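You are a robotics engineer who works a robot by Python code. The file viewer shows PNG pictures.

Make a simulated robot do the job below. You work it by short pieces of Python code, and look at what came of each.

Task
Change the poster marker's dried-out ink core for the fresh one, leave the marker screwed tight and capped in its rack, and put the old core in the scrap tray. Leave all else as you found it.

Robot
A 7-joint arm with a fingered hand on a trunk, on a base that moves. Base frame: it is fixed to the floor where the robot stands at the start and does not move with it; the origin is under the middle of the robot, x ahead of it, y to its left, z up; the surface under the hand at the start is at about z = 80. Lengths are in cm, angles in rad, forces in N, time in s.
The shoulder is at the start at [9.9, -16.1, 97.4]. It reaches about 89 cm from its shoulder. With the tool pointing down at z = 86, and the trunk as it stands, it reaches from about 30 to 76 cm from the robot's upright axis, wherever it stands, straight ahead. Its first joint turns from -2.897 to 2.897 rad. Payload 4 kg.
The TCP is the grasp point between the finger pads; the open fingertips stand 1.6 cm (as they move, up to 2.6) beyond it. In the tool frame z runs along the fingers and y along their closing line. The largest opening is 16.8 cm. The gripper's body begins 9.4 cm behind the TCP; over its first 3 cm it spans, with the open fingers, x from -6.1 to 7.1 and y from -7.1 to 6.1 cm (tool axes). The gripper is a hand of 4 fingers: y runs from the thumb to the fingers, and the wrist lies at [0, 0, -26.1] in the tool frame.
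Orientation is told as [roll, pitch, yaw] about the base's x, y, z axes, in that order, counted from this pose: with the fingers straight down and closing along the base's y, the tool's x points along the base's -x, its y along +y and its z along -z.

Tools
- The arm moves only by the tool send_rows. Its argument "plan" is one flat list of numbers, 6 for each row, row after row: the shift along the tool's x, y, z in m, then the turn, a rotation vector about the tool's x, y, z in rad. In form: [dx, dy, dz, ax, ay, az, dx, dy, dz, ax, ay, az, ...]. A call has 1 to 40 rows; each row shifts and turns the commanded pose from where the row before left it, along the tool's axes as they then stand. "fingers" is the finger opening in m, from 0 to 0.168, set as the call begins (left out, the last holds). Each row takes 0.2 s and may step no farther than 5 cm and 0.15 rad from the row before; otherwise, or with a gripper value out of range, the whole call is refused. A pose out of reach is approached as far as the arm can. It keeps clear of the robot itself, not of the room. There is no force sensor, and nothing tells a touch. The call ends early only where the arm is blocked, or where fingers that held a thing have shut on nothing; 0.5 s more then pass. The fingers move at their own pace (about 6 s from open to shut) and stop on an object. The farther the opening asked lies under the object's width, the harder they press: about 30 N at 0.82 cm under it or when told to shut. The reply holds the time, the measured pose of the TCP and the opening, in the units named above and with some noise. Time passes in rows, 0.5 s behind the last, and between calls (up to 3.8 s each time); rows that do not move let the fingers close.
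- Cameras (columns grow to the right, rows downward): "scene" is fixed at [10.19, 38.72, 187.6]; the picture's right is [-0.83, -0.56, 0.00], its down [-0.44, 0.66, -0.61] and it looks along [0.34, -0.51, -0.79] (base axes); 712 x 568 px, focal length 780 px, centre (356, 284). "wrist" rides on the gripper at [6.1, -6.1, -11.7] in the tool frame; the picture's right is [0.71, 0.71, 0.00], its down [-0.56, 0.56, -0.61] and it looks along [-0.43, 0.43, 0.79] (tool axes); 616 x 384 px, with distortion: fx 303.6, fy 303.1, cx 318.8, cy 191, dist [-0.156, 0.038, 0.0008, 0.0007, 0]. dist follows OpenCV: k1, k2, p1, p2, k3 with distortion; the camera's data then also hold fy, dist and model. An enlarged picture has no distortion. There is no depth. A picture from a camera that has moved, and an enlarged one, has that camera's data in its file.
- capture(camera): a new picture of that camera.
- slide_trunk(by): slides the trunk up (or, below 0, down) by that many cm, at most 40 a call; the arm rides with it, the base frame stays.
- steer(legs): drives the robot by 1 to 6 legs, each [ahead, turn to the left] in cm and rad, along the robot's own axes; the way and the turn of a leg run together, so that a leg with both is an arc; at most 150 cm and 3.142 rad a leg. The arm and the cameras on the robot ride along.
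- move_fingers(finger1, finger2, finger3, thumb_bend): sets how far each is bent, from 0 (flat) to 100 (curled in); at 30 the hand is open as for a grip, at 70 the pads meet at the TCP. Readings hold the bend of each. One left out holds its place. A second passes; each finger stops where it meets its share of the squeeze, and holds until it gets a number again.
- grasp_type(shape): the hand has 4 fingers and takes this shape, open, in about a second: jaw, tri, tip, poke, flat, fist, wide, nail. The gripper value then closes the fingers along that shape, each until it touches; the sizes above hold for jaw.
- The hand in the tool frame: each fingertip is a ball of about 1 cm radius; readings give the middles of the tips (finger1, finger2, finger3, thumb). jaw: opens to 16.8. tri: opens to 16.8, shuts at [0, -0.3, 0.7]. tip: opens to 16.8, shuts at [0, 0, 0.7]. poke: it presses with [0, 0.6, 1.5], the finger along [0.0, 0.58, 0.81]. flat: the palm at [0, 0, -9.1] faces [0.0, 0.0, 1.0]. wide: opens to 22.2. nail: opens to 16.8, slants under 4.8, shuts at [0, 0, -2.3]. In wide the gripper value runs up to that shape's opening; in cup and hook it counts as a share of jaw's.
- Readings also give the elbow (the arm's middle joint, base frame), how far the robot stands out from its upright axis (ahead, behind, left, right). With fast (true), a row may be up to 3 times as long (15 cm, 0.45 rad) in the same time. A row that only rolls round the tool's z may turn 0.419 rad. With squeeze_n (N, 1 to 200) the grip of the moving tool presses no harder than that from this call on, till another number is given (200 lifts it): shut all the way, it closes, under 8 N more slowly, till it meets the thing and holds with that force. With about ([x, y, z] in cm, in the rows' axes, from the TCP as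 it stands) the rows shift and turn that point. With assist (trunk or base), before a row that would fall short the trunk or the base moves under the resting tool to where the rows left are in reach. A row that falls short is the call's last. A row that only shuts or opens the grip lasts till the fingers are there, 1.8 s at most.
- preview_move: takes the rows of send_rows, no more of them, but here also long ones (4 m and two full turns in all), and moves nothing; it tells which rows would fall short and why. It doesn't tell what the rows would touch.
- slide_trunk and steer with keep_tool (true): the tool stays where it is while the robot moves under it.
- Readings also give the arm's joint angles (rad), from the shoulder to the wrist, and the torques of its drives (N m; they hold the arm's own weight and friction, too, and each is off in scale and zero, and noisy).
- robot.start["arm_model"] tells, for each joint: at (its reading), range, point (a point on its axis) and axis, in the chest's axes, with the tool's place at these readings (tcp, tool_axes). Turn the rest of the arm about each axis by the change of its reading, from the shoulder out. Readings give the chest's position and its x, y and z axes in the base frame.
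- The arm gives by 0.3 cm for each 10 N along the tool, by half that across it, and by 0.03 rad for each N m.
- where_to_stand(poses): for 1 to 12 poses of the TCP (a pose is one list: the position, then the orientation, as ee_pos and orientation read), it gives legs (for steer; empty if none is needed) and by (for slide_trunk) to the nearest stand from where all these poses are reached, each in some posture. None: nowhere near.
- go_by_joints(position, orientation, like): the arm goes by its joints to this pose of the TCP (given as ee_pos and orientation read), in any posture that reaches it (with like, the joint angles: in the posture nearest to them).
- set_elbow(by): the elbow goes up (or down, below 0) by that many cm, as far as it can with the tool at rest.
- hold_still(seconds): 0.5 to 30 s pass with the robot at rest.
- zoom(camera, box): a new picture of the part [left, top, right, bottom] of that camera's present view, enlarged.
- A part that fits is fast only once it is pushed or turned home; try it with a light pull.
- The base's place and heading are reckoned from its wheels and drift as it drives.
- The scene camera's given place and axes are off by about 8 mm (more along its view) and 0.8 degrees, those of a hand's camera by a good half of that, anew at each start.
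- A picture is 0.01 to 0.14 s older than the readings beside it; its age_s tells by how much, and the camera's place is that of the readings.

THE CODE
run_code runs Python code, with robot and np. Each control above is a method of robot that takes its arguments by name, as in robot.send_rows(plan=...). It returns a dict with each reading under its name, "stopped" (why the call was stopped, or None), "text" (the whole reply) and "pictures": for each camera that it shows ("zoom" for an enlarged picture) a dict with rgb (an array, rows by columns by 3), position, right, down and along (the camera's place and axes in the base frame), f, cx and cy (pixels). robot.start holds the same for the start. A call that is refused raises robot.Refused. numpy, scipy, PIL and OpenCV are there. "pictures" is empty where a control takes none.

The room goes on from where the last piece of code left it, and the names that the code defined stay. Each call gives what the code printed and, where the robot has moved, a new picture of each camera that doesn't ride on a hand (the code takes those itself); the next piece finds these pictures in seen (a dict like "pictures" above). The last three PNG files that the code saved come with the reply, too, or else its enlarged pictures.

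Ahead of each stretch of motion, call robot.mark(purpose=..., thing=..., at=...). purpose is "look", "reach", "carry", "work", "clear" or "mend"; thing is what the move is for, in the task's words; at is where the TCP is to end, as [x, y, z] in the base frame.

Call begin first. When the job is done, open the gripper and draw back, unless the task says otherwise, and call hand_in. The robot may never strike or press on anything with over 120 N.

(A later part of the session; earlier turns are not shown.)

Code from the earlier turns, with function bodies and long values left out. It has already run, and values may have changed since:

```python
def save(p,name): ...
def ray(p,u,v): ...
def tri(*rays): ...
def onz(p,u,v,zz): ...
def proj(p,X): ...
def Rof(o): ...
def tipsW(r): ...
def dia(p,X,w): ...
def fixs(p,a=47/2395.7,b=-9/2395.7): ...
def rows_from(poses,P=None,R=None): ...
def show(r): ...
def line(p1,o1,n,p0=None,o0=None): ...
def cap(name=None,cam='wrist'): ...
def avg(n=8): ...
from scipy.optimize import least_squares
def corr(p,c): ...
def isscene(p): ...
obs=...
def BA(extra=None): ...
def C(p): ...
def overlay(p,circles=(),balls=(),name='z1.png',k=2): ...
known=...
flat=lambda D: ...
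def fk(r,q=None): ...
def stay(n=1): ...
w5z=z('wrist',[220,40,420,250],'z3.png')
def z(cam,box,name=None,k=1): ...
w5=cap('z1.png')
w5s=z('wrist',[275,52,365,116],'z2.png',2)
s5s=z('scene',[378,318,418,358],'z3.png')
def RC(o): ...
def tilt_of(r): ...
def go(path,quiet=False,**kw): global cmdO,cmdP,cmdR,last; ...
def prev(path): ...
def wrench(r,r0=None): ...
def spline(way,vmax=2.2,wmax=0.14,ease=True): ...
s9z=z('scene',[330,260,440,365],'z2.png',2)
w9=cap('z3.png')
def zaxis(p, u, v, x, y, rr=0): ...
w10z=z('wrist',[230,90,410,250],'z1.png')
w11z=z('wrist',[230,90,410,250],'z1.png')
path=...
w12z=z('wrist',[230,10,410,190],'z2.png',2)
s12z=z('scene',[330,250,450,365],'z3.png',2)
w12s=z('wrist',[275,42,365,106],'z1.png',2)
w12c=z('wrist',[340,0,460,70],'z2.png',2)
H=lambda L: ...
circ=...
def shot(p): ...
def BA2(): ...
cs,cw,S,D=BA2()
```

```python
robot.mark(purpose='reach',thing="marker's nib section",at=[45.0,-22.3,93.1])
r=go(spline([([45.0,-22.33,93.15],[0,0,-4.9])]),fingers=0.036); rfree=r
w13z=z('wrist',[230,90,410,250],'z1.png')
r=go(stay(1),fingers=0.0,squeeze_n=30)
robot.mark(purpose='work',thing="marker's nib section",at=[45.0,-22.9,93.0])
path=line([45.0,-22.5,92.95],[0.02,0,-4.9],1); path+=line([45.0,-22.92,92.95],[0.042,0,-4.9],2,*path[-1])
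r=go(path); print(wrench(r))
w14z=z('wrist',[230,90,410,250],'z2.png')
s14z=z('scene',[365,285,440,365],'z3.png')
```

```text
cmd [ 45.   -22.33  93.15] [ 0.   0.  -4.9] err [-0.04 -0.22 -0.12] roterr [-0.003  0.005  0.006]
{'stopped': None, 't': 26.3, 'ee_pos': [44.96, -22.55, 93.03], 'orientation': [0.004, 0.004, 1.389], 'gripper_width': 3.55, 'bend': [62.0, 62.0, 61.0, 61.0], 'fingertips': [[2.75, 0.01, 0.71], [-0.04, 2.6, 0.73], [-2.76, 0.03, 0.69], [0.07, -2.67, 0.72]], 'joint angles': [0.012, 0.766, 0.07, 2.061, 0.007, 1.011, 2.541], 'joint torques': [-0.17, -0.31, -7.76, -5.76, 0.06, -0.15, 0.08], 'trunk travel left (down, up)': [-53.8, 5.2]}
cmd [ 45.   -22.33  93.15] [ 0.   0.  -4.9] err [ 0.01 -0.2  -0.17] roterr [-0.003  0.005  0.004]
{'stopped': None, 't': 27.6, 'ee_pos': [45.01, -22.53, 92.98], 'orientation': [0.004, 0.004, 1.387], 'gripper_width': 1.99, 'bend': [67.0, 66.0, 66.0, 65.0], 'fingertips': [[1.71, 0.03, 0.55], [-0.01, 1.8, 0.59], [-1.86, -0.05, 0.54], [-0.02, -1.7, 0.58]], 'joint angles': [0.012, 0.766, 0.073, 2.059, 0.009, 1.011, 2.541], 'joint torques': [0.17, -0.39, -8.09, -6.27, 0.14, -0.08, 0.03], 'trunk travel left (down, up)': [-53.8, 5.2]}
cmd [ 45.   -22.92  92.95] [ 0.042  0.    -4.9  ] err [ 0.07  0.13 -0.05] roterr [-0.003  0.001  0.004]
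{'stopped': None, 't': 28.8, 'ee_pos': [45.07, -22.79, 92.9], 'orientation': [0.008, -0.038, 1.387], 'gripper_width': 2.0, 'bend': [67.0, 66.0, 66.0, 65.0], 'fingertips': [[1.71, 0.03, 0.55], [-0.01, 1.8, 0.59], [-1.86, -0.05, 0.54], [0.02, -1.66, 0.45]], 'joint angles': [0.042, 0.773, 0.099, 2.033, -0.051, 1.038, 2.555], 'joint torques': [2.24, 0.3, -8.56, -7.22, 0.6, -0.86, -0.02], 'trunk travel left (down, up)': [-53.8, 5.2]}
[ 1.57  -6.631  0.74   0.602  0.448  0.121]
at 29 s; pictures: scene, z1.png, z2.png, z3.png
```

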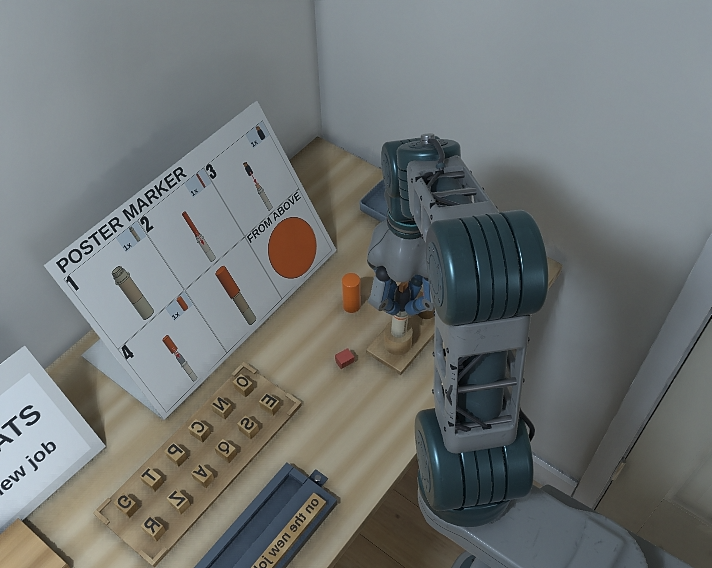

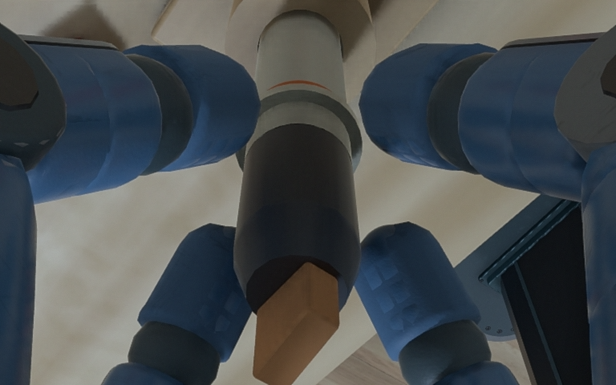

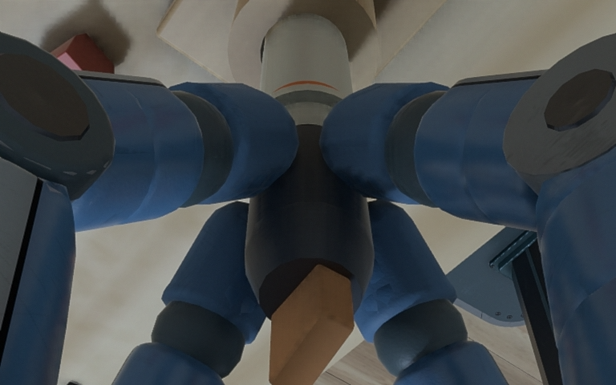

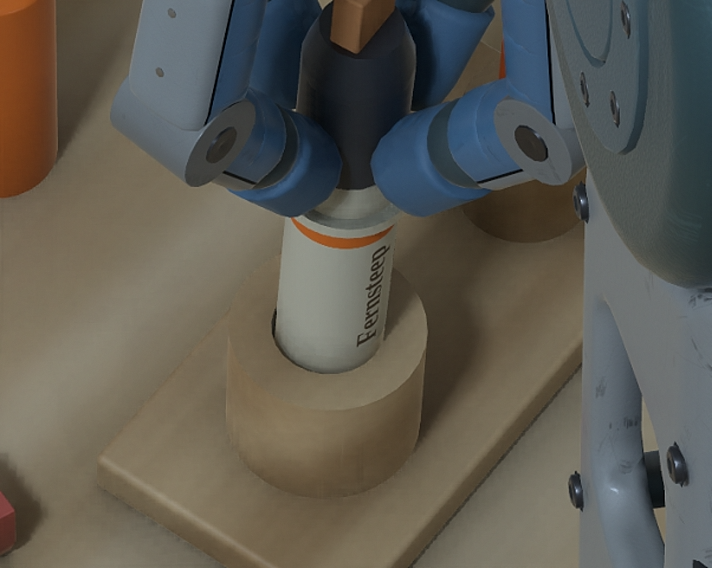

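```python
robot.mark(purpose='work',thing="marker's nib section",at=[45.0,-22.9,93.0])
r=go(line([45.0,-22.92,92.97],[0.042,0,-4.3],6)); print(wrench(r))
w15z=z('wrist',[230,70,410,270],'z2.png')
s15z=z('scene',[365,280,440,360],'z3.png')
```

```text
cmd [ 45.   -22.92  92.97] [ 0.042  0.    -4.3  ] err [ 0.08  0.18 -0.06] roterr [ 0.002  0.004 -0.006]
{'stopped': None, 't': 30.5, 'ee_pos': [45.08, -22.74, 92.91], 'orientation': [-0.014, -0.042, 1.977], 'gripper_width': 2.01, 'bend': [67.0, 66.0, 66.0, 65.0], 'fingertips': [[1.71, 0.03, 0.55], [-0.01, 1.8, 0.59], [-1.86, -0.05, 0.54], [0.02, -1.66, 0.45]], 'joint angles': [0.106, 0.682, 0.077, 2.059, -0.056, 1.038, 1.993], 'joint torques': [2.27, 1.19, -8.71, -6.8, 0.69, -1.03, -0.14], 'trunk travel left (down, up)': [-53.8, 5.2]}
[-2.327 -5.301  0.091  0.047 -0.611  0.194]
at 30 s; pictures: scene, z2.png, z3.png
```

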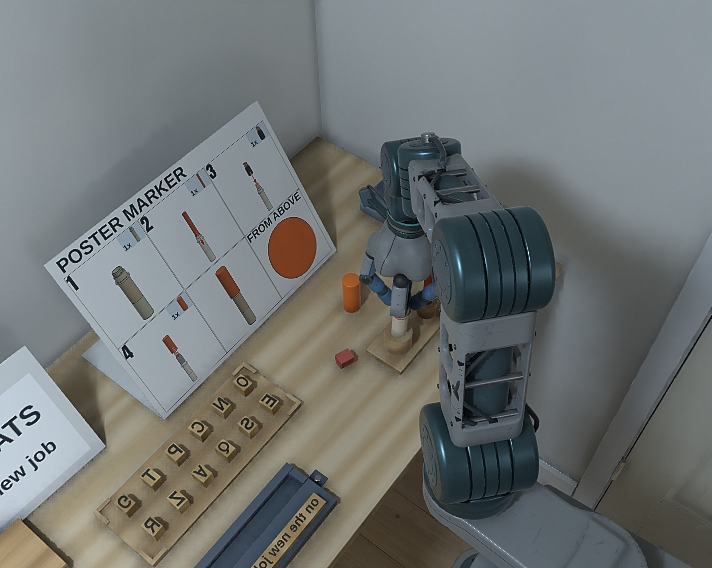

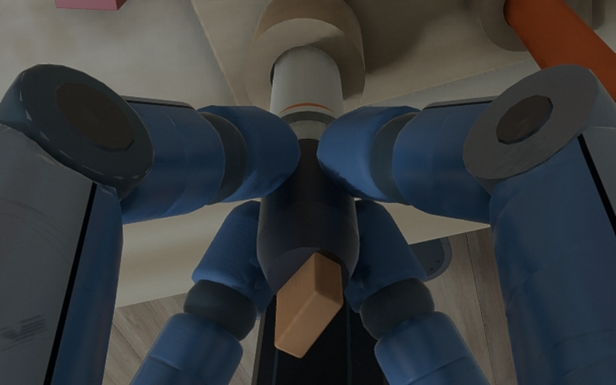

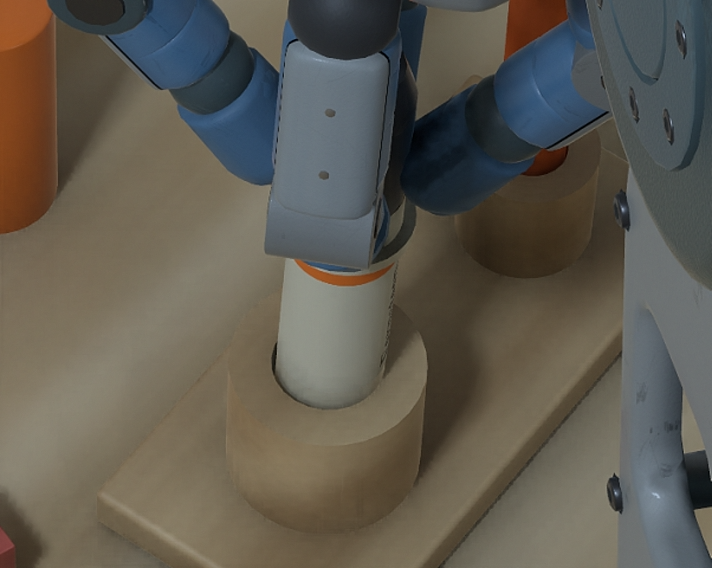

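```python
robot.mark(purpose='work',thing="marker's nib section",at=[45.0,-23.0,93.0])
r=go(line([45.0,-23.25,92.97],[0.058,0,-4.3],2),squeeze_n=40,fingers=0.0); print(wrench(r))
r=go(line([45.0,-23.25,92.99],[0.058,0,-3.9],4)); print(wrench(r))
w16z=z('wrist',[230,70,410,270],'z2.png')
s16z=z('scene',[365,280,440,360],'z3.png')
```

```text
cmd [ 45.   -23.25  92.97] [ 0.058  0.    -4.3  ] err [ 0.11  0.46 -0.06] roterr [0.003 0.005 0.005]
{'stopped': None, 't': 31.4, 'ee_pos': [45.11, -22.79, 92.91], 'orientation': [-0.02, -0.058, 1.989], 'gripper_width': 2.04, 'bend': [67.0, 66.0, 66.0, 65.0], 'fingertips': [[1.69, -0.1, 0.48], [-0.01, 1.8, 0.59], [-1.86, -0.05, 0.54], [0.02, -1.66, 0.45]], 'joint angles': [0.117, 0.682, 0.087, 2.047, -0.079, 1.052, 1.993], 'joint torques': [3.87, 2.18, -9.48, -8.5, 1.44, -1.51, -0.12], 'trunk travel left (down, up)': [-53.8, 5.2]}
[-2.182 -9.577  2.383  0.008 -0.26   0.184]
cmd [ 45.   -23.25  92.99] [ 0.058  0.    -3.9  ] err [ 0.16  0.5  -0.11] roterr [0.006 0.003 0.005]
{'stopped': None, 't': 32.7, 'ee_pos': [45.16, -22.75, 92.88], 'orientation': [-0.044, -0.046, 2.389], 'gripper_width': 2.03, 'bend': [67.0, 66.0, 66.0, 65.0], 'fingertips': [[1.69, -0.1, 0.48], [-0.01, 1.8, 0.59], [-1.86, -0.05, 0.54], [-0.05, -1.81, 0.62]], 'joint angles': [0.166, 0.618, 0.073, 2.065, -0.087, 1.051, 1.616], 'joint torques': [4.38, 2.2, -8.28, -7.41, 1.6, -0.99, -0.07], 'trunk travel left (down, up)': [-53.8, 5.2]}
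[ -2.684 -10.105   0.342   0.398   0.032   0.153]
at 33 s; pictures: scene, z2.png, z3.png
```

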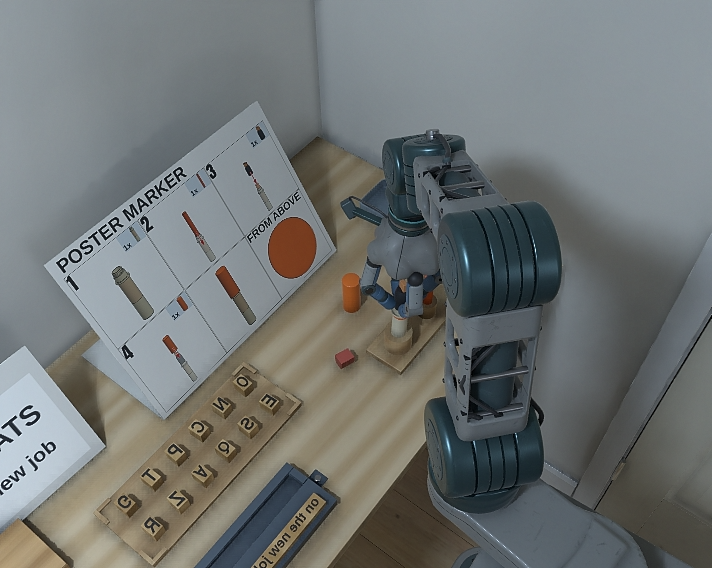

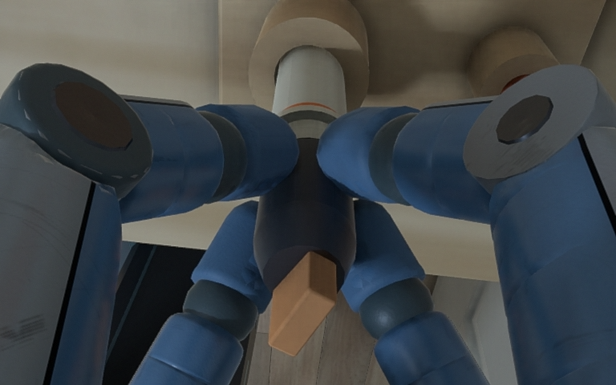

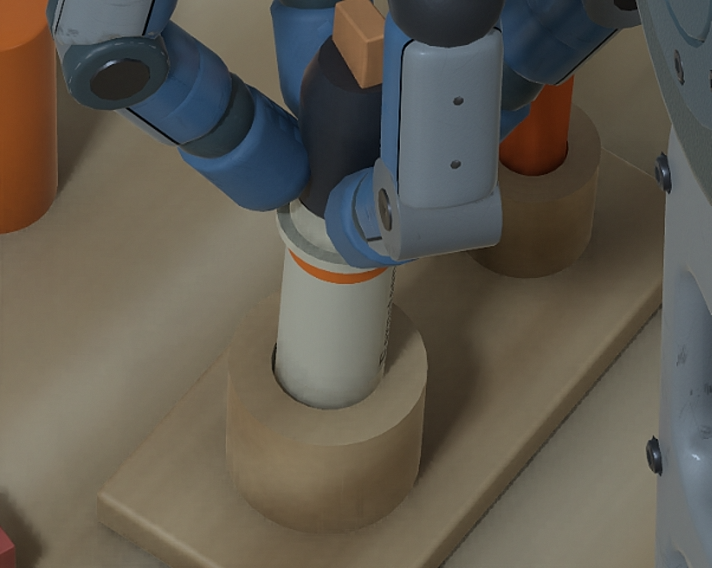

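```python
path=line([45.0,-23.05,93.0],[0.048,0,-3.48],3); path+=line([45.0,-23.05,93.08],[0.048,0,-1.83],12,*path[-1])
r=go(path); print(wrench(r))
w17z=z('wrist',[230,70,410,270],'z2.png')
s17z=z('scene',[365,280,440,360],'z3.png')
```

```text
cmd [ 45.   -23.05  93.08] [ 0.048  0.    -1.83 ] err [-0.04  0.44 -0.11] roterr [0.006 0.001 0.007]
{'stopped': None, 't': 36.3, 'ee_pos': [44.96, -22.61, 92.97], 'orientation': [-0.015, 0.052, -1.823], 'gripper_width': 2.03, 'bend': [67.0, 66.0, 66.0, 65.0], 'fingertips': [[1.72, -0.1, 0.6], [-0.01, 1.8, 0.59], [-1.8, 0.03, 0.55], [-0.05, -1.81, 0.62]], 'joint angles': [0.485, 0.129, -0.003, 2.152, -0.082, 1.025, -0.291], 'joint torques': [3.5, 1.9, -7.83, -7.9, 1.56, -0.8, -0.02], 'trunk travel left (down, up)': [-53.8, 5.2]}
[-0.805 -9.168  2.752  0.234  0.259  0.114]
at 36 s; pictures: scene, z2.png, z3.png
```

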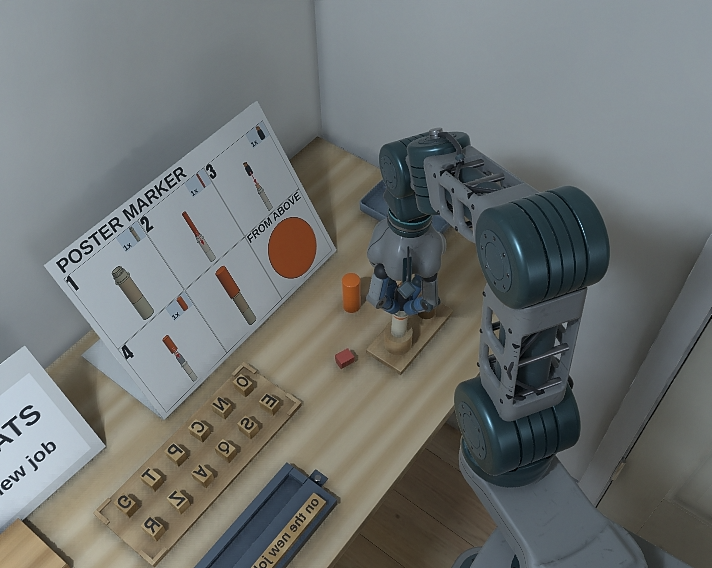

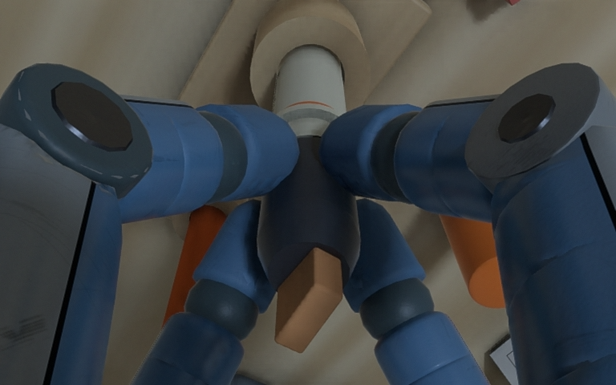

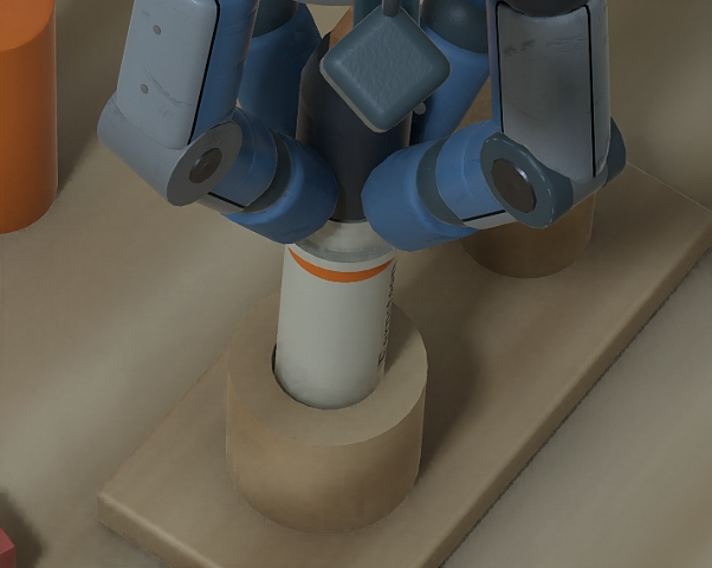

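```python
path=line([45.0,-22.85,93.1],[0.04,0,-1.41],3); path+=line([45.0,-22.85,93.22],[0.04,0,0.85],16,*path[-1])
prev(path)
r=go(path); print(wrench(r)); print(r['text'])
w18z=z('wrist',[280,100,360,170],'z2.png')
s18z=z('scene',[365,280,440,360],'z3.png')
```

```text
every row is in reach
fingertips at the last pose, as now bent (base frame): [[43.9, -24.1, 92.6], [43.7, -21.7, 92.7], [46.2, -21.5, 92.7], [46.4, -24.0, 92.6]]
cmd [ 45.   -22.85  93.22] [0.04 0.   0.85] err [ 0.   -0.01 -0.08] roterr [0.005 0.004 0.006]
{'stopped': None, 't': 40.8, 'ee_pos': [45.0, -22.86, 93.14], 'orientation': [0.033, -0.031, 0.855], 'gripper_width': 2.03, 'bend': [67.0, 66.0, 66.0, 65.0], 'fingertips': [[1.72, -0.1, 0.6], [-0.01, 1.8, 0.59], [-1.8, 0.03, 0.55], [0.0, -1.71, 0.5]], 'joint angles': [0.88, -0.487, 0.035, 2.098, -0.077, 1.026, -2.752], 'joint torques': [1.22, 0.6, -8.35, -7.1, 0.54, -0.28, -0.03], 'trunk travel left (down, up)': [-53.8, 5.2]}
[-0.027 -3.741  3.498  0.145  0.097  0.115]
t: 40.8
ee_pos: [45.0, -22.86, 93.14]
orientation: [0.033, -0.031, 0.855]
gripper_width: 2.03
shape: jaw
bend: [67.0, 66.0, 66.0, 65.0]
fingertips: [[1.72, -0.1, 0.6], [-0.01, 1.8, 0.59], [-1.8, 0.03, 0.55], [0.0, -1.71, 0.5]]
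joint angles: [0.88, -0.487, 0.035, 2.098, -0.077, 1.026, -2.752]
joint torques: [1.22, 0.6, -8.35, -7.1, 0.54, -0.28, -0.03]
elbow: [20.99, -14.63, 131.85]
joints allow a turn about the tool's z of: [6.283, -0.349]
trunk travel left (down, up): [-53.8, 5.2]
robot x, y, heading: [0.21, 0.23, 0.003]
stands out: [51.0, 25.5, 26.7, 35.0]
chest position: [0.03, 0.18, 105.46]
chest axes: [[1.0, 0.0001, -0.0001], [-0.0001, 1.0, -0.0002], [0.0001, 0.0002, 1.0]]
at 41 s; pictures: scene, z2.png, z3.png
```

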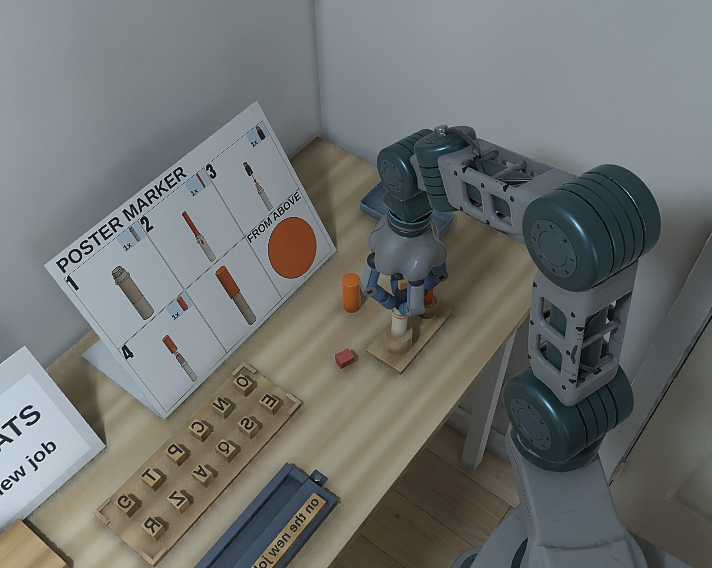

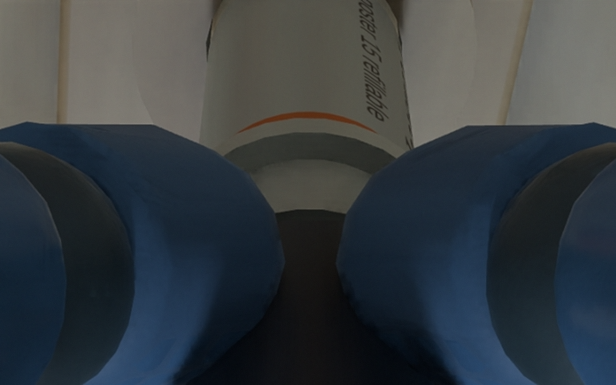

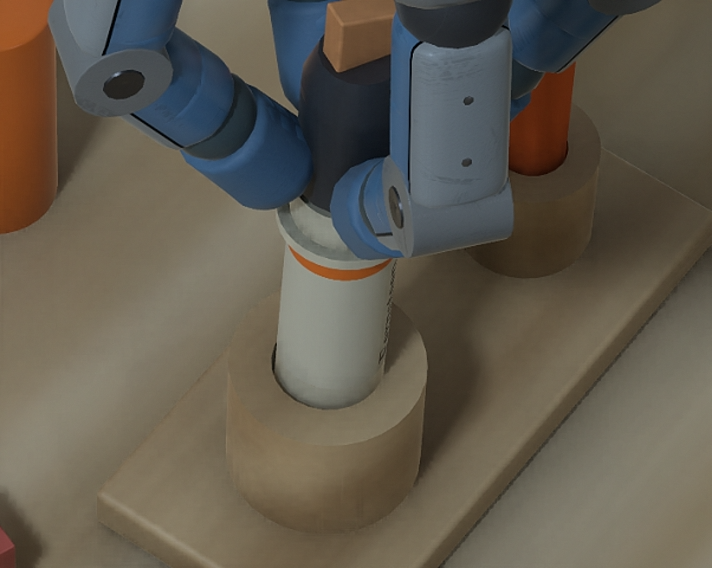

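```python
robot.mark(purpose='work',thing="marker's nib section",at=[45.0,-22.5,93.3])
path=line([45.0,-22.5,93.3],[0.02,0,0.85],3); path+=line([45.0,-22.5,93.3],[0.02,0,-4.95],14,*path[-1])
r=go(path,fingers=0.039); rfree=r
w19z=z('wrist',[260,100,380,260],'z2.png',2)
s19z=z('scene',[375,275,425,335],'z3.png')
```

```text
cmd [ 45.  -22.5  93.3] [ 0.02  0.   -4.95] err [ 0.06 -0.02 -0.02] roterr [ 0.001  0.    -0.005]
{'stopped': None, 't': 44.7, 'ee_pos': [45.06, -22.52, 93.28], 'orientation': [0.005, -0.02, 1.328], 'gripper_width': 3.89, 'bend': [61.0, 61.0, 61.0, 61.0], 'fingertips': [[2.85, 0.07, 0.56], [0.05, 2.87, 0.72], [-2.84, 0.03, 0.55], [-0.01, -2.84, 0.63]], 'joint angles': [0.03, 0.764, 0.072, 2.047, -0.026, 1.035, 2.613], 'joint torques': [0.5, -0.71, -8.11, -6.06, 0.16, 0.05, 0.0], 'trunk travel left (down, up)': [-53.8, 5.2]}
at 45 s; pictures: scene, z2.png, z3.png
```

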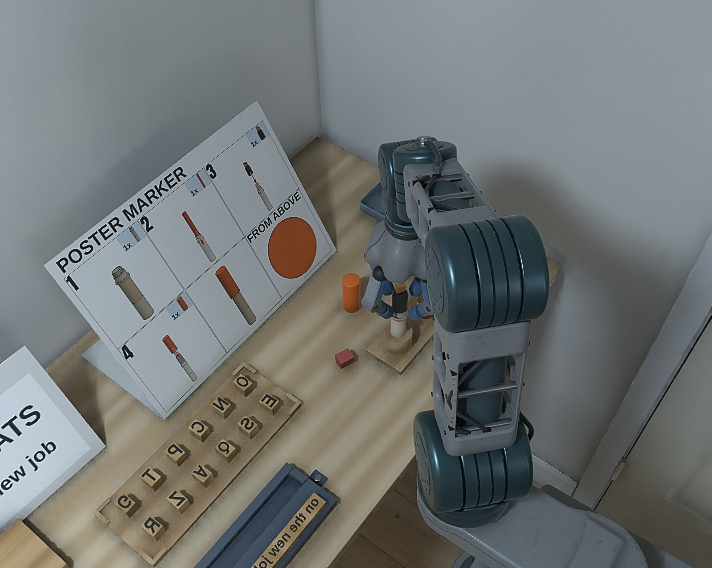

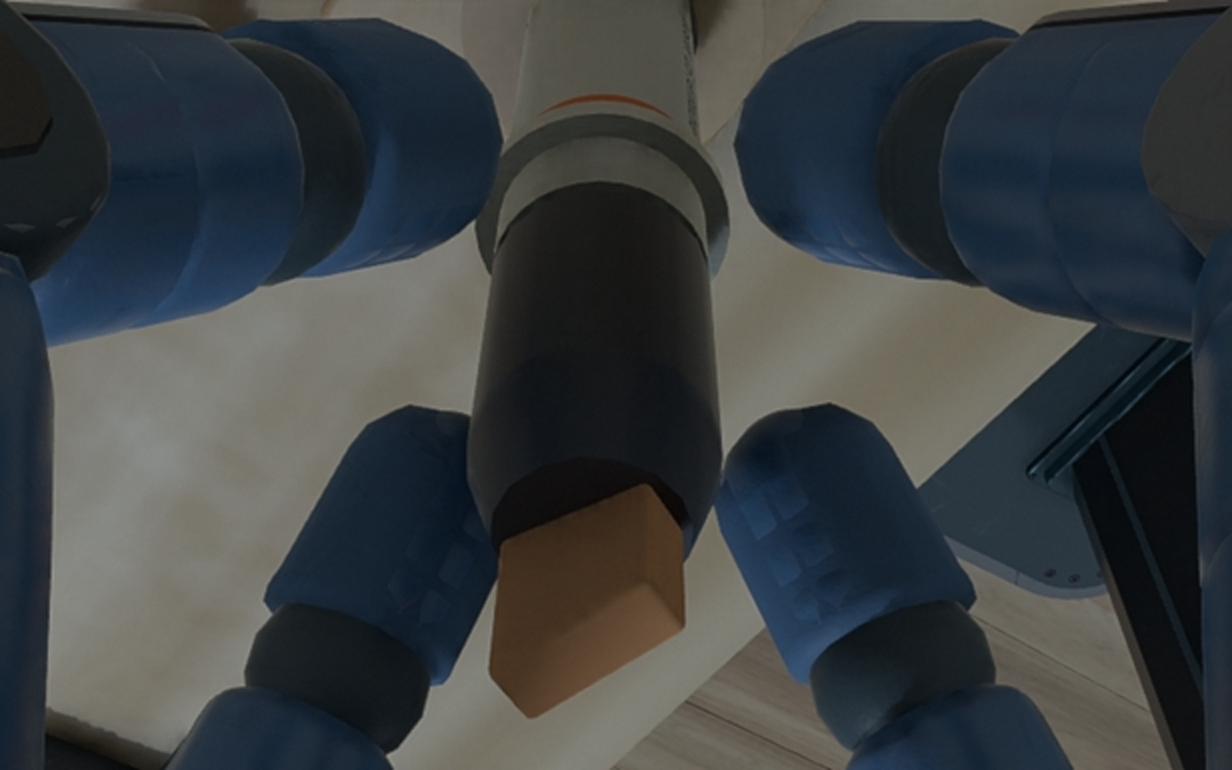

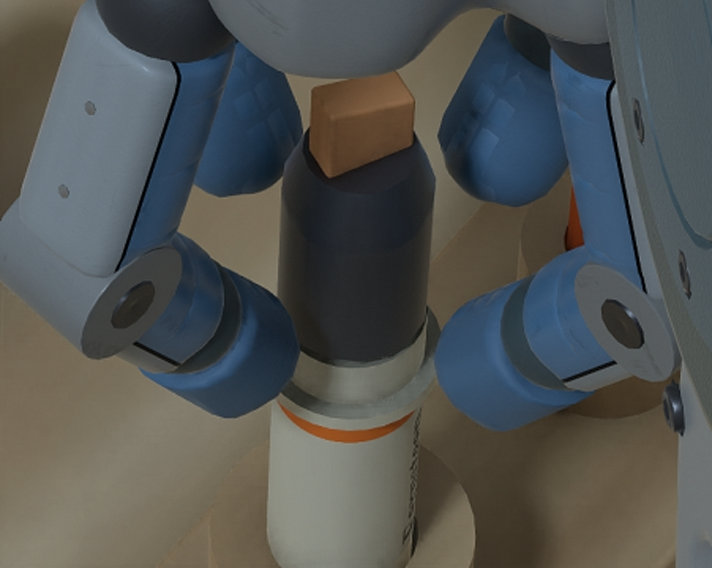

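```python
r=go(stay(1),fingers=0.0,squeeze_n=30,quiet=True)
path=line([45.0,-22.88,93.2],[0.04,0,-4.95],1); path+=line([45.0,-22.88,93.45],[0.04,0,0.85],24,*path[-1])
r=go(path); print(wrench(r))
w20z=z('wrist',[280,100,360,170],'z2.png')
s20z=z('scene',[375,275,425,335],'z3.png')
```

```text
cmd [ 45.   -22.88  93.45] [0.04 0.   0.85] err [ 0.06 -0.11  0.11] roterr [ 0.003 -0.002  0.003]
{'stopped': None, 't': 52.2, 'ee_pos': [45.06, -22.99, 93.56], 'orientation': [0.027, -0.034, 0.853], 'gripper_width': 2.15, 'bend': [68.0, 66.0, 65.0, 65.0], 'fingertips': [[1.51, -0.04, 0.47], [-0.05, 1.84, 0.68], [-2.0, -0.01, 0.59], [0.03, -1.71, 0.52]], 'joint angles': [0.888, -0.496, 0.03, 2.093, -0.08, 1.033, -2.747], 'joint torques': [0.6, 0.06, -8.18, -5.95, 0.16, -0.34, 0.07], 'trunk travel left (down, up)': [-53.8, 5.2]}
[ 0.399 -0.972 -0.932  0.244 -0.29  -0.088]
at 52 s; pictures: scene, z2.png, z3.png
```

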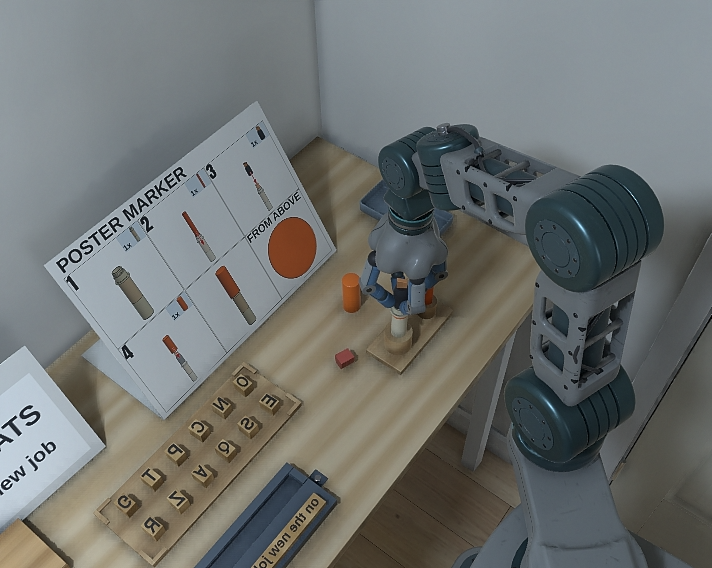

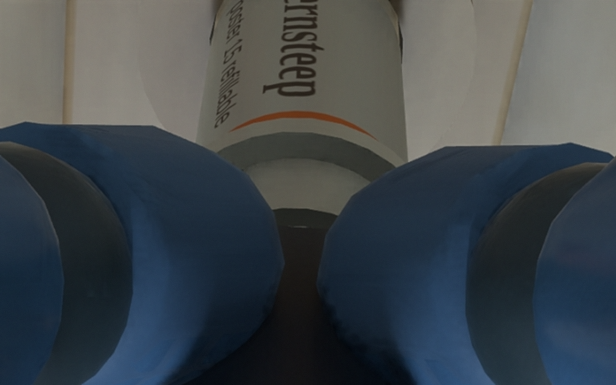

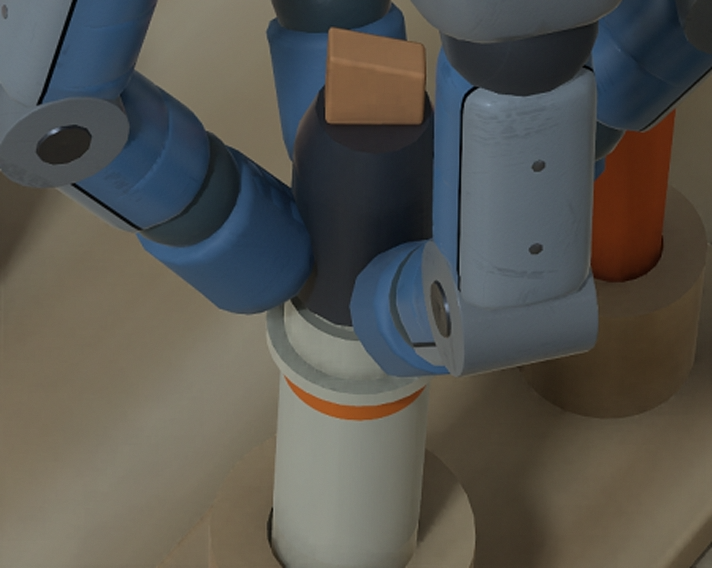

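```python
r=go(line([45.0,-22.88,94.0],[0.04,0,0.85],2)); print(wrench(r))
w21z=z('wrist',[280,100,360,170],'z2.png')
s21z=z('scene',[375,275,425,335],'z3.png')
```

```text
cmd [ 45.   -22.88  94.  ] [0.04 0.   0.85] err [0.   0.   0.06] roterr [ 0.002 -0.001 -0.002]
{'stopped': None, 't': 53.1, 'ee_pos': [45.0, -22.88, 94.06], 'orientation': [0.027, -0.032, 0.848], 'gripper_width': 2.09, 'bend': [68.0, 66.0, 65.0, 65.0], 'fingertips': [[1.51, -0.04, 0.47], [-0.05, 1.84, 0.68], [-2.06, -0.03, 0.68], [-0.01, -1.85, 0.63]], 'joint angles': [0.887, -0.494, 0.019, 2.082, -0.082, 1.052, -2.742], 'joint torques': [0.6, -0.51, -7.84, -5.76, 0.15, -0.03, 0.02], 'trunk travel left (down, up)': [-53.8, 5.2]}
[-0.766  0.087 -0.688 -0.05  -0.261 -0.033]
at 53 s; pictures: scene, z2.png, z3.png
```

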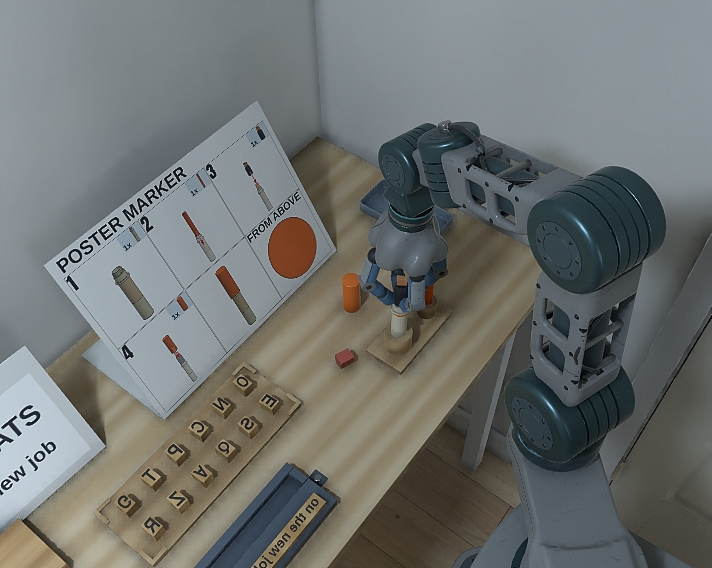

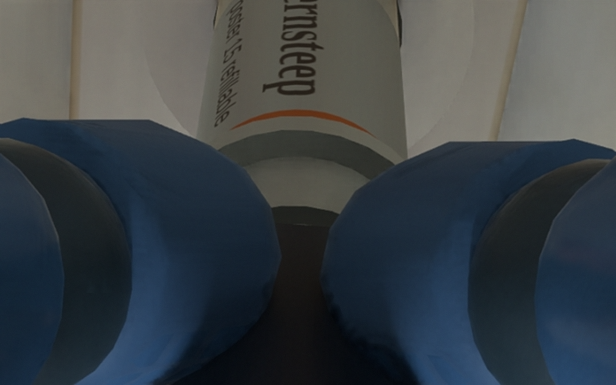

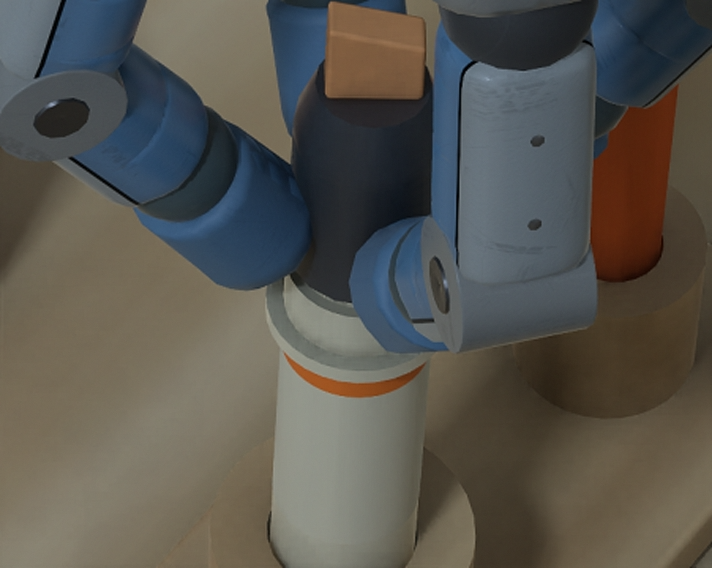

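```python
r=go(line([44.88,-22.55,93.42],[0.01,0,0.85],2),quiet=True)
path=line([44.95,-22.35,93.42],[0.0,0,0.85],3); path+=line([44.97,-22.27,93.42],[0.0,0,-4.95],14,*path[-1])
r=go(path,fingers=0.038); rfree=r
w22z=z('wrist',[260,100,380,260],'z1.png')
s22z=z('scene',[375,275,425,335],'z2.png')
r=go(stay(1),fingers=0.0,squeeze_n=30)
w23z=z('wrist',[260,100,380,260],'z3.png')
```

```text
cmd [ 44.97 -22.27  93.42] [ 0.    0.   -4.95] err [-0.05  0.01 -0.11] roterr [ 0.004  0.    -0.004]
{'stopped': None, 't': 58.0, 'ee_pos': [44.92, -22.26, 93.31], 'orientation': [0.001, -0.004, 1.329], 'gripper_width': 3.91, 'bend': [61.0, 61.0, 61.0, 60.0], 'fingertips': [[2.84, -0.03, 0.71], [0.02, 2.85, 0.61], [-2.78, -0.04, 0.58], [-0.02, -2.92, 0.63]], 'joint angles': [0.028, 0.749, 0.052, 2.068, -0.007, 1.025, 2.613], 'joint torques': [0.34, -0.7, -8.24, -6.08, 0.18, 0.03, 0.0], 'trunk travel left (down, up)': [-53.8, 5.2]}
cmd [ 44.97 -22.27  93.42] [ 0.    0.   -4.95] err [-0.05  0.03 -0.1 ] roterr [ 0.004 -0.001  0.003]
{'stopped': None, 't': 59.5, 'ee_pos': [44.92, -22.24, 93.32], 'orientation': [0.0, -0.004, 1.336], 'gripper_width': 1.89, 'bend': [67.0, 66.0, 66.0, 65.0], 'fingertips': [[1.69, 0.0, 0.56], [0.05, 1.73, 0.57], [-1.77, 0.04, 0.53], [-0.08, -1.69, 0.57]], 'joint angles': [0.028, 0.747, 0.052, 2.068, -0.005, 1.025, 2.604], 'joint torques': [0.01, -0.48, -7.84, -6.22, 0.15, -0.06, 0.02], 'trunk travel left (down, up)': [-53.8, 5.2]}
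at 59 s; pictures: scene, z1.png, z2.png, z3.png
```

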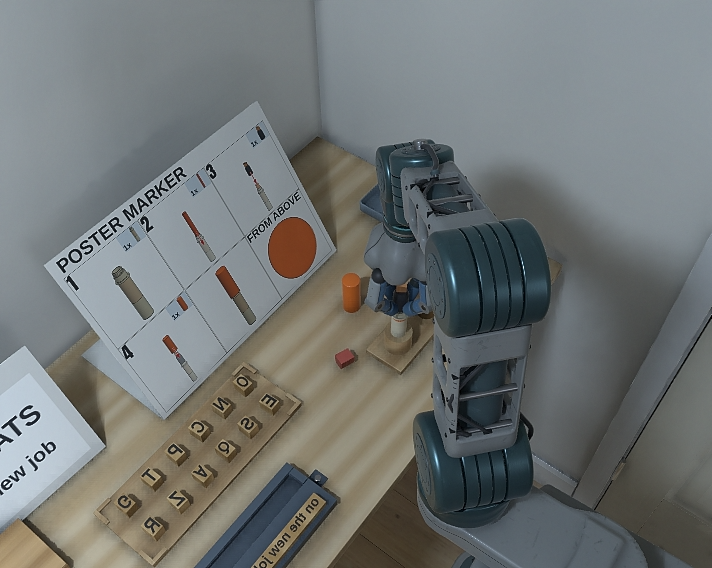

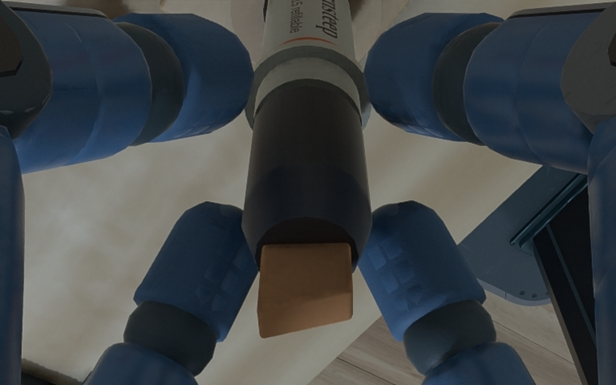

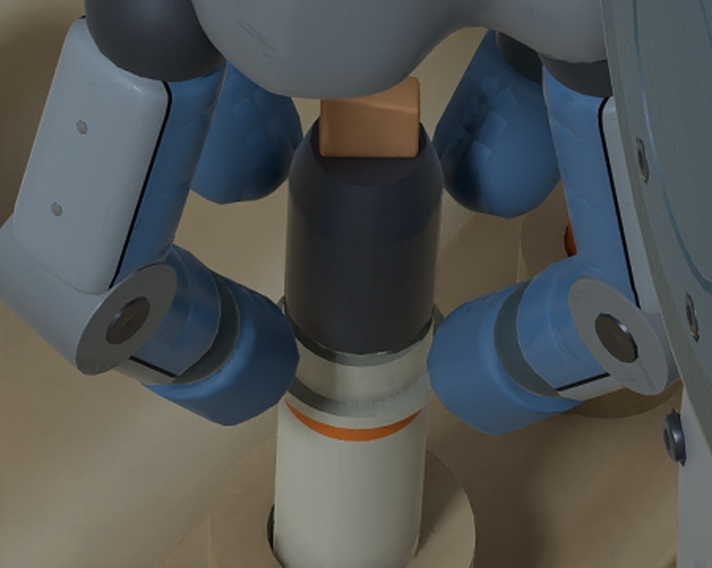

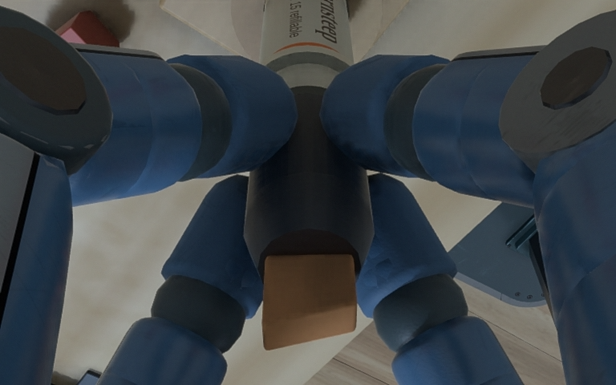

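```python
path=line([45.0,-22.9,93.32],[0.042,0,-4.95],2); path+=line([45.0,-22.9,93.65],[0.042,0,0.85],22,*path[-1])
r=go(path); print(wrench(r))
w24z=z('wrist',[280,100,360,170],'z2.png')
s24z=z('scene',[375,275,425,335],'z3.png')
```

```text
cmd [ 45.   -22.9   93.65] [0.042 0.    0.85 ] err [ 0.13  0.11 -0.29] roterr [-0.     0.002  0.001]
{'stopped': None, 't': 64.8, 'ee_pos': [45.13, -22.79, 93.36], 'orientation': [0.029, -0.03, 0.851], 'gripper_width': 1.94, 'bend': [67.0, 66.0, 66.0, 65.0], 'fingertips': [[1.69, 0.0, 0.56], [0.05, 1.73, 0.57], [-1.77, 0.04, 0.53], [0.03, -1.82, 0.57]], 'joint angles': [0.895, -0.51, 0.035, 2.087, -0.075, 1.038, -2.744], 'joint torques': [0.57, 0.78, -8.07, -6.39, 0.49, -0.32, 0.05], 'trunk travel left (down, up)': [-53.8, 5.2]}
[ 2.929 -3.451 -0.936  0.489  0.509 -0.039]
at 65 s; pictures: scene, z2.png, z3.png
```

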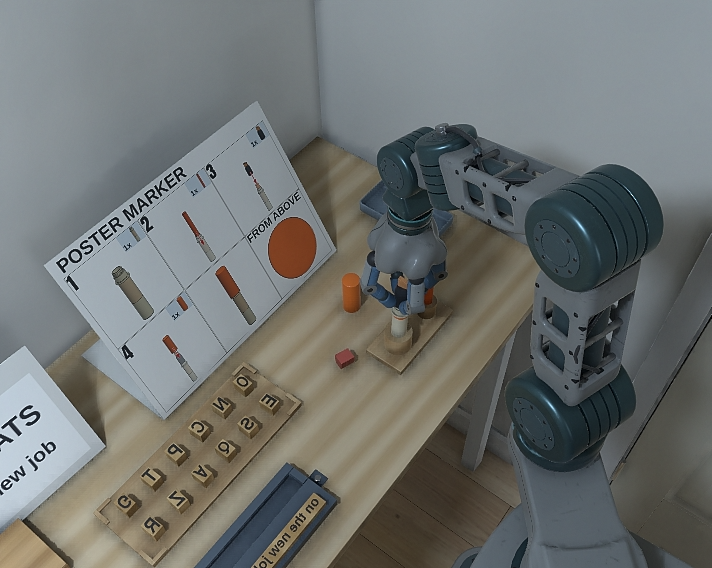

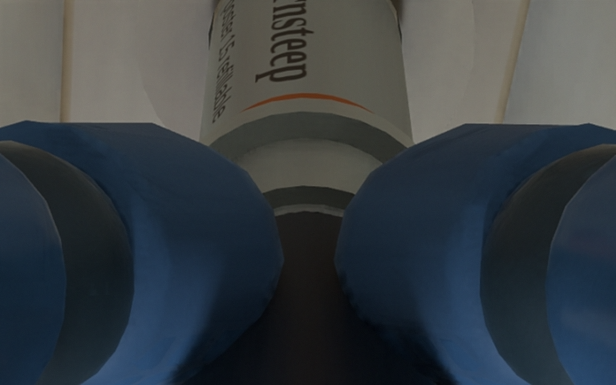

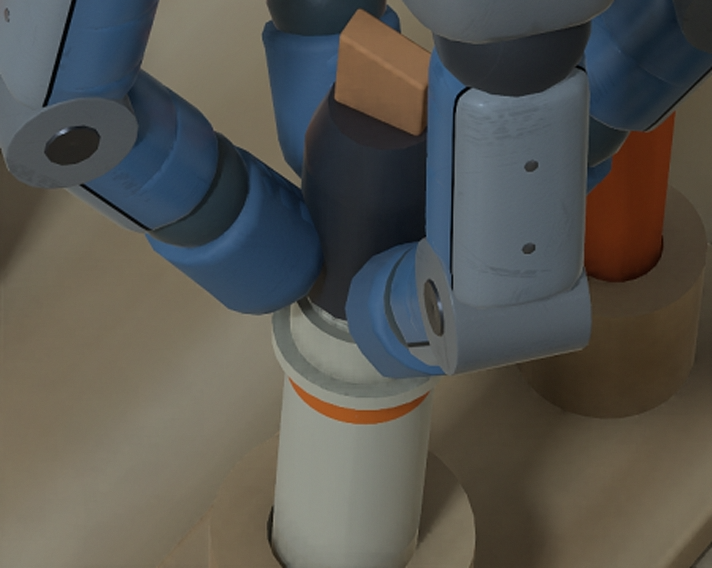

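```python
r=go(line([45.0,-22.85,94.2],[0.038,0,0.85],2)); print(wrench(r))
w25z=z('wrist',[280,100,360,170],'z2.png')
s25z=z('scene',[375,275,425,335],'z3.png')
```

```text
cmd [ 45.   -22.85  94.2 ] [0.038 0.    0.85 ] err [-0.03  0.03 -0.17] roterr [ 0.004  0.002 -0.003]
{'stopped': None, 't': 65.4, 'ee_pos': [44.97, -22.82, 94.03], 'orientation': [0.029, -0.03, 0.847], 'gripper_width': 1.91, 'bend': [67.0, 66.0, 66.0, 65.0], 'fingertips': [[1.69, 0.0, 0.56], [0.05, 1.73, 0.57], [-1.77, 0.04, 0.53], [0.03, -1.82, 0.57]], 'joint angles': [0.894, -0.508, 0.023, 2.079, -0.077, 1.056, -2.737], 'joint torques': [0.0, 0.09, -7.8, -6.37, 0.13, -0.08, 0.07], 'trunk travel left (down, up)': [-53.8, 5.2]}
[ 2.841 -1.584 -0.269  0.525  0.562 -0.054]
at 65 s; pictures: scene, z2.png, z3.png
```

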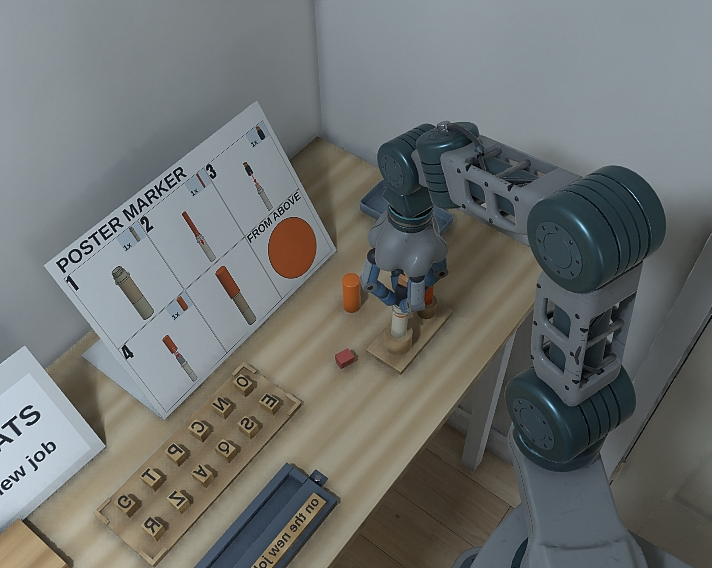

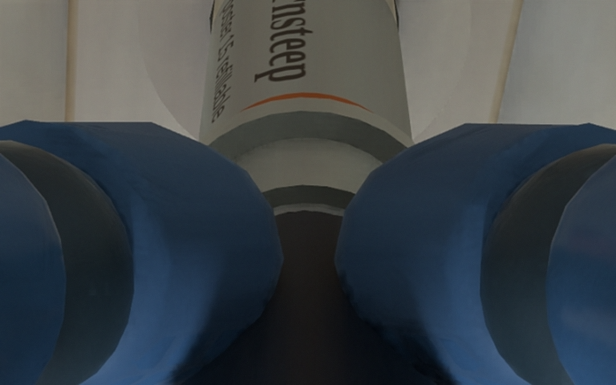

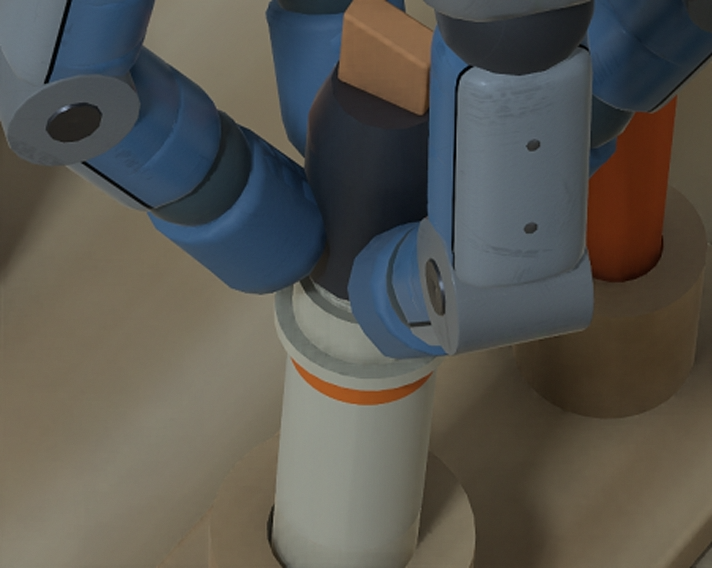

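```python
def rewind_ccw(zz):
    r=go(line([44.98,-22.4,zz],[0.008,0,0.85],2),quiet=True)
    path=line([44.97,-22.3,zz],[0.0,0,0.85],3); path+=line([44.97,-22.27,zz],[0.0,0,-4.95],14,*path[-1])
    return go(path,fingers=0.038,quiet=True)
rfree=rewind_ccw(93.62)
s26z=z('scene',[375,275,425,335],'z1.png')
r=go(stay(1),fingers=0.0,squeeze_n=30)
path=line([45.0,-22.93,93.52],[0.043,0,-4.95],2); path+=line([45.0,-22.97,94.05],[0.045,0,0.85],22,*path[-1])
r=go(path); print(wrench(r))
w27z=z('wrist',[280,100,360,170],'z2.png')
s27z=z('scene',[375,275,425,335],'z3.png')
```

```text
cmd [ 44.97 -22.27  93.62] [ 0.    0.   -4.95] err [-0.01  0.03 -0.07] roterr [0.001 0.002 0.006]
{'stopped': None, 't': 71.7, 'ee_pos': [44.96, -22.24, 93.55], 'orientation': [0.002, -0.001, 1.339], 'gripper_width': 1.86, 'bend': [67.0, 66.0, 66.0, 65.0], 'fingertips': [[1.63, 0.04, 0.59], [-0.02, 1.8, 0.71], [-1.82, -0.02, 0.59], [0.06, -1.7, 0.61]], 'joint angles': [0.037, 0.735, 0.052, 2.065, 0.0, 1.026, 2.604], 'joint torques': [0.19, -0.3, -7.97, -6.28, 0.1, -0.13, 0.03], 'trunk travel left (down, up)': [-53.8, 5.2]}
cmd [ 45.   -22.97  94.05] [0.045 0.    0.85 ] err [-0.05 -0.03 -0.17] roterr [0.001 0.002 0.005]
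{'stopped': None, 't': 77.1, 'ee_pos': [44.95, -23.0, 93.88], 'orientation': [0.032, -0.033, 0.854], 'gripper_width': 1.86, 'bend': [67.0, 66.0, 66.0, 65.0], 'fingertips': [[1.63, 0.04, 0.59], [-0.02, 1.8, 0.71], [-1.82, -0.02, 0.59], [0.06, -1.7, 0.61]], 'joint angles': [0.913, -0.525, 0.035, 2.075, -0.082, 1.047, -2.74], 'joint torques': [-0.25, -0.27, -7.7, -6.04, 0.12, 0.06, 0.0], 'trunk travel left (down, up)': [-53.8, 5.2]}
[ 1.666 -0.558  0.141  0.165  0.416 -0.008]
at 77 s; pictures: scene, z1.png, z2.png, z3.png
```

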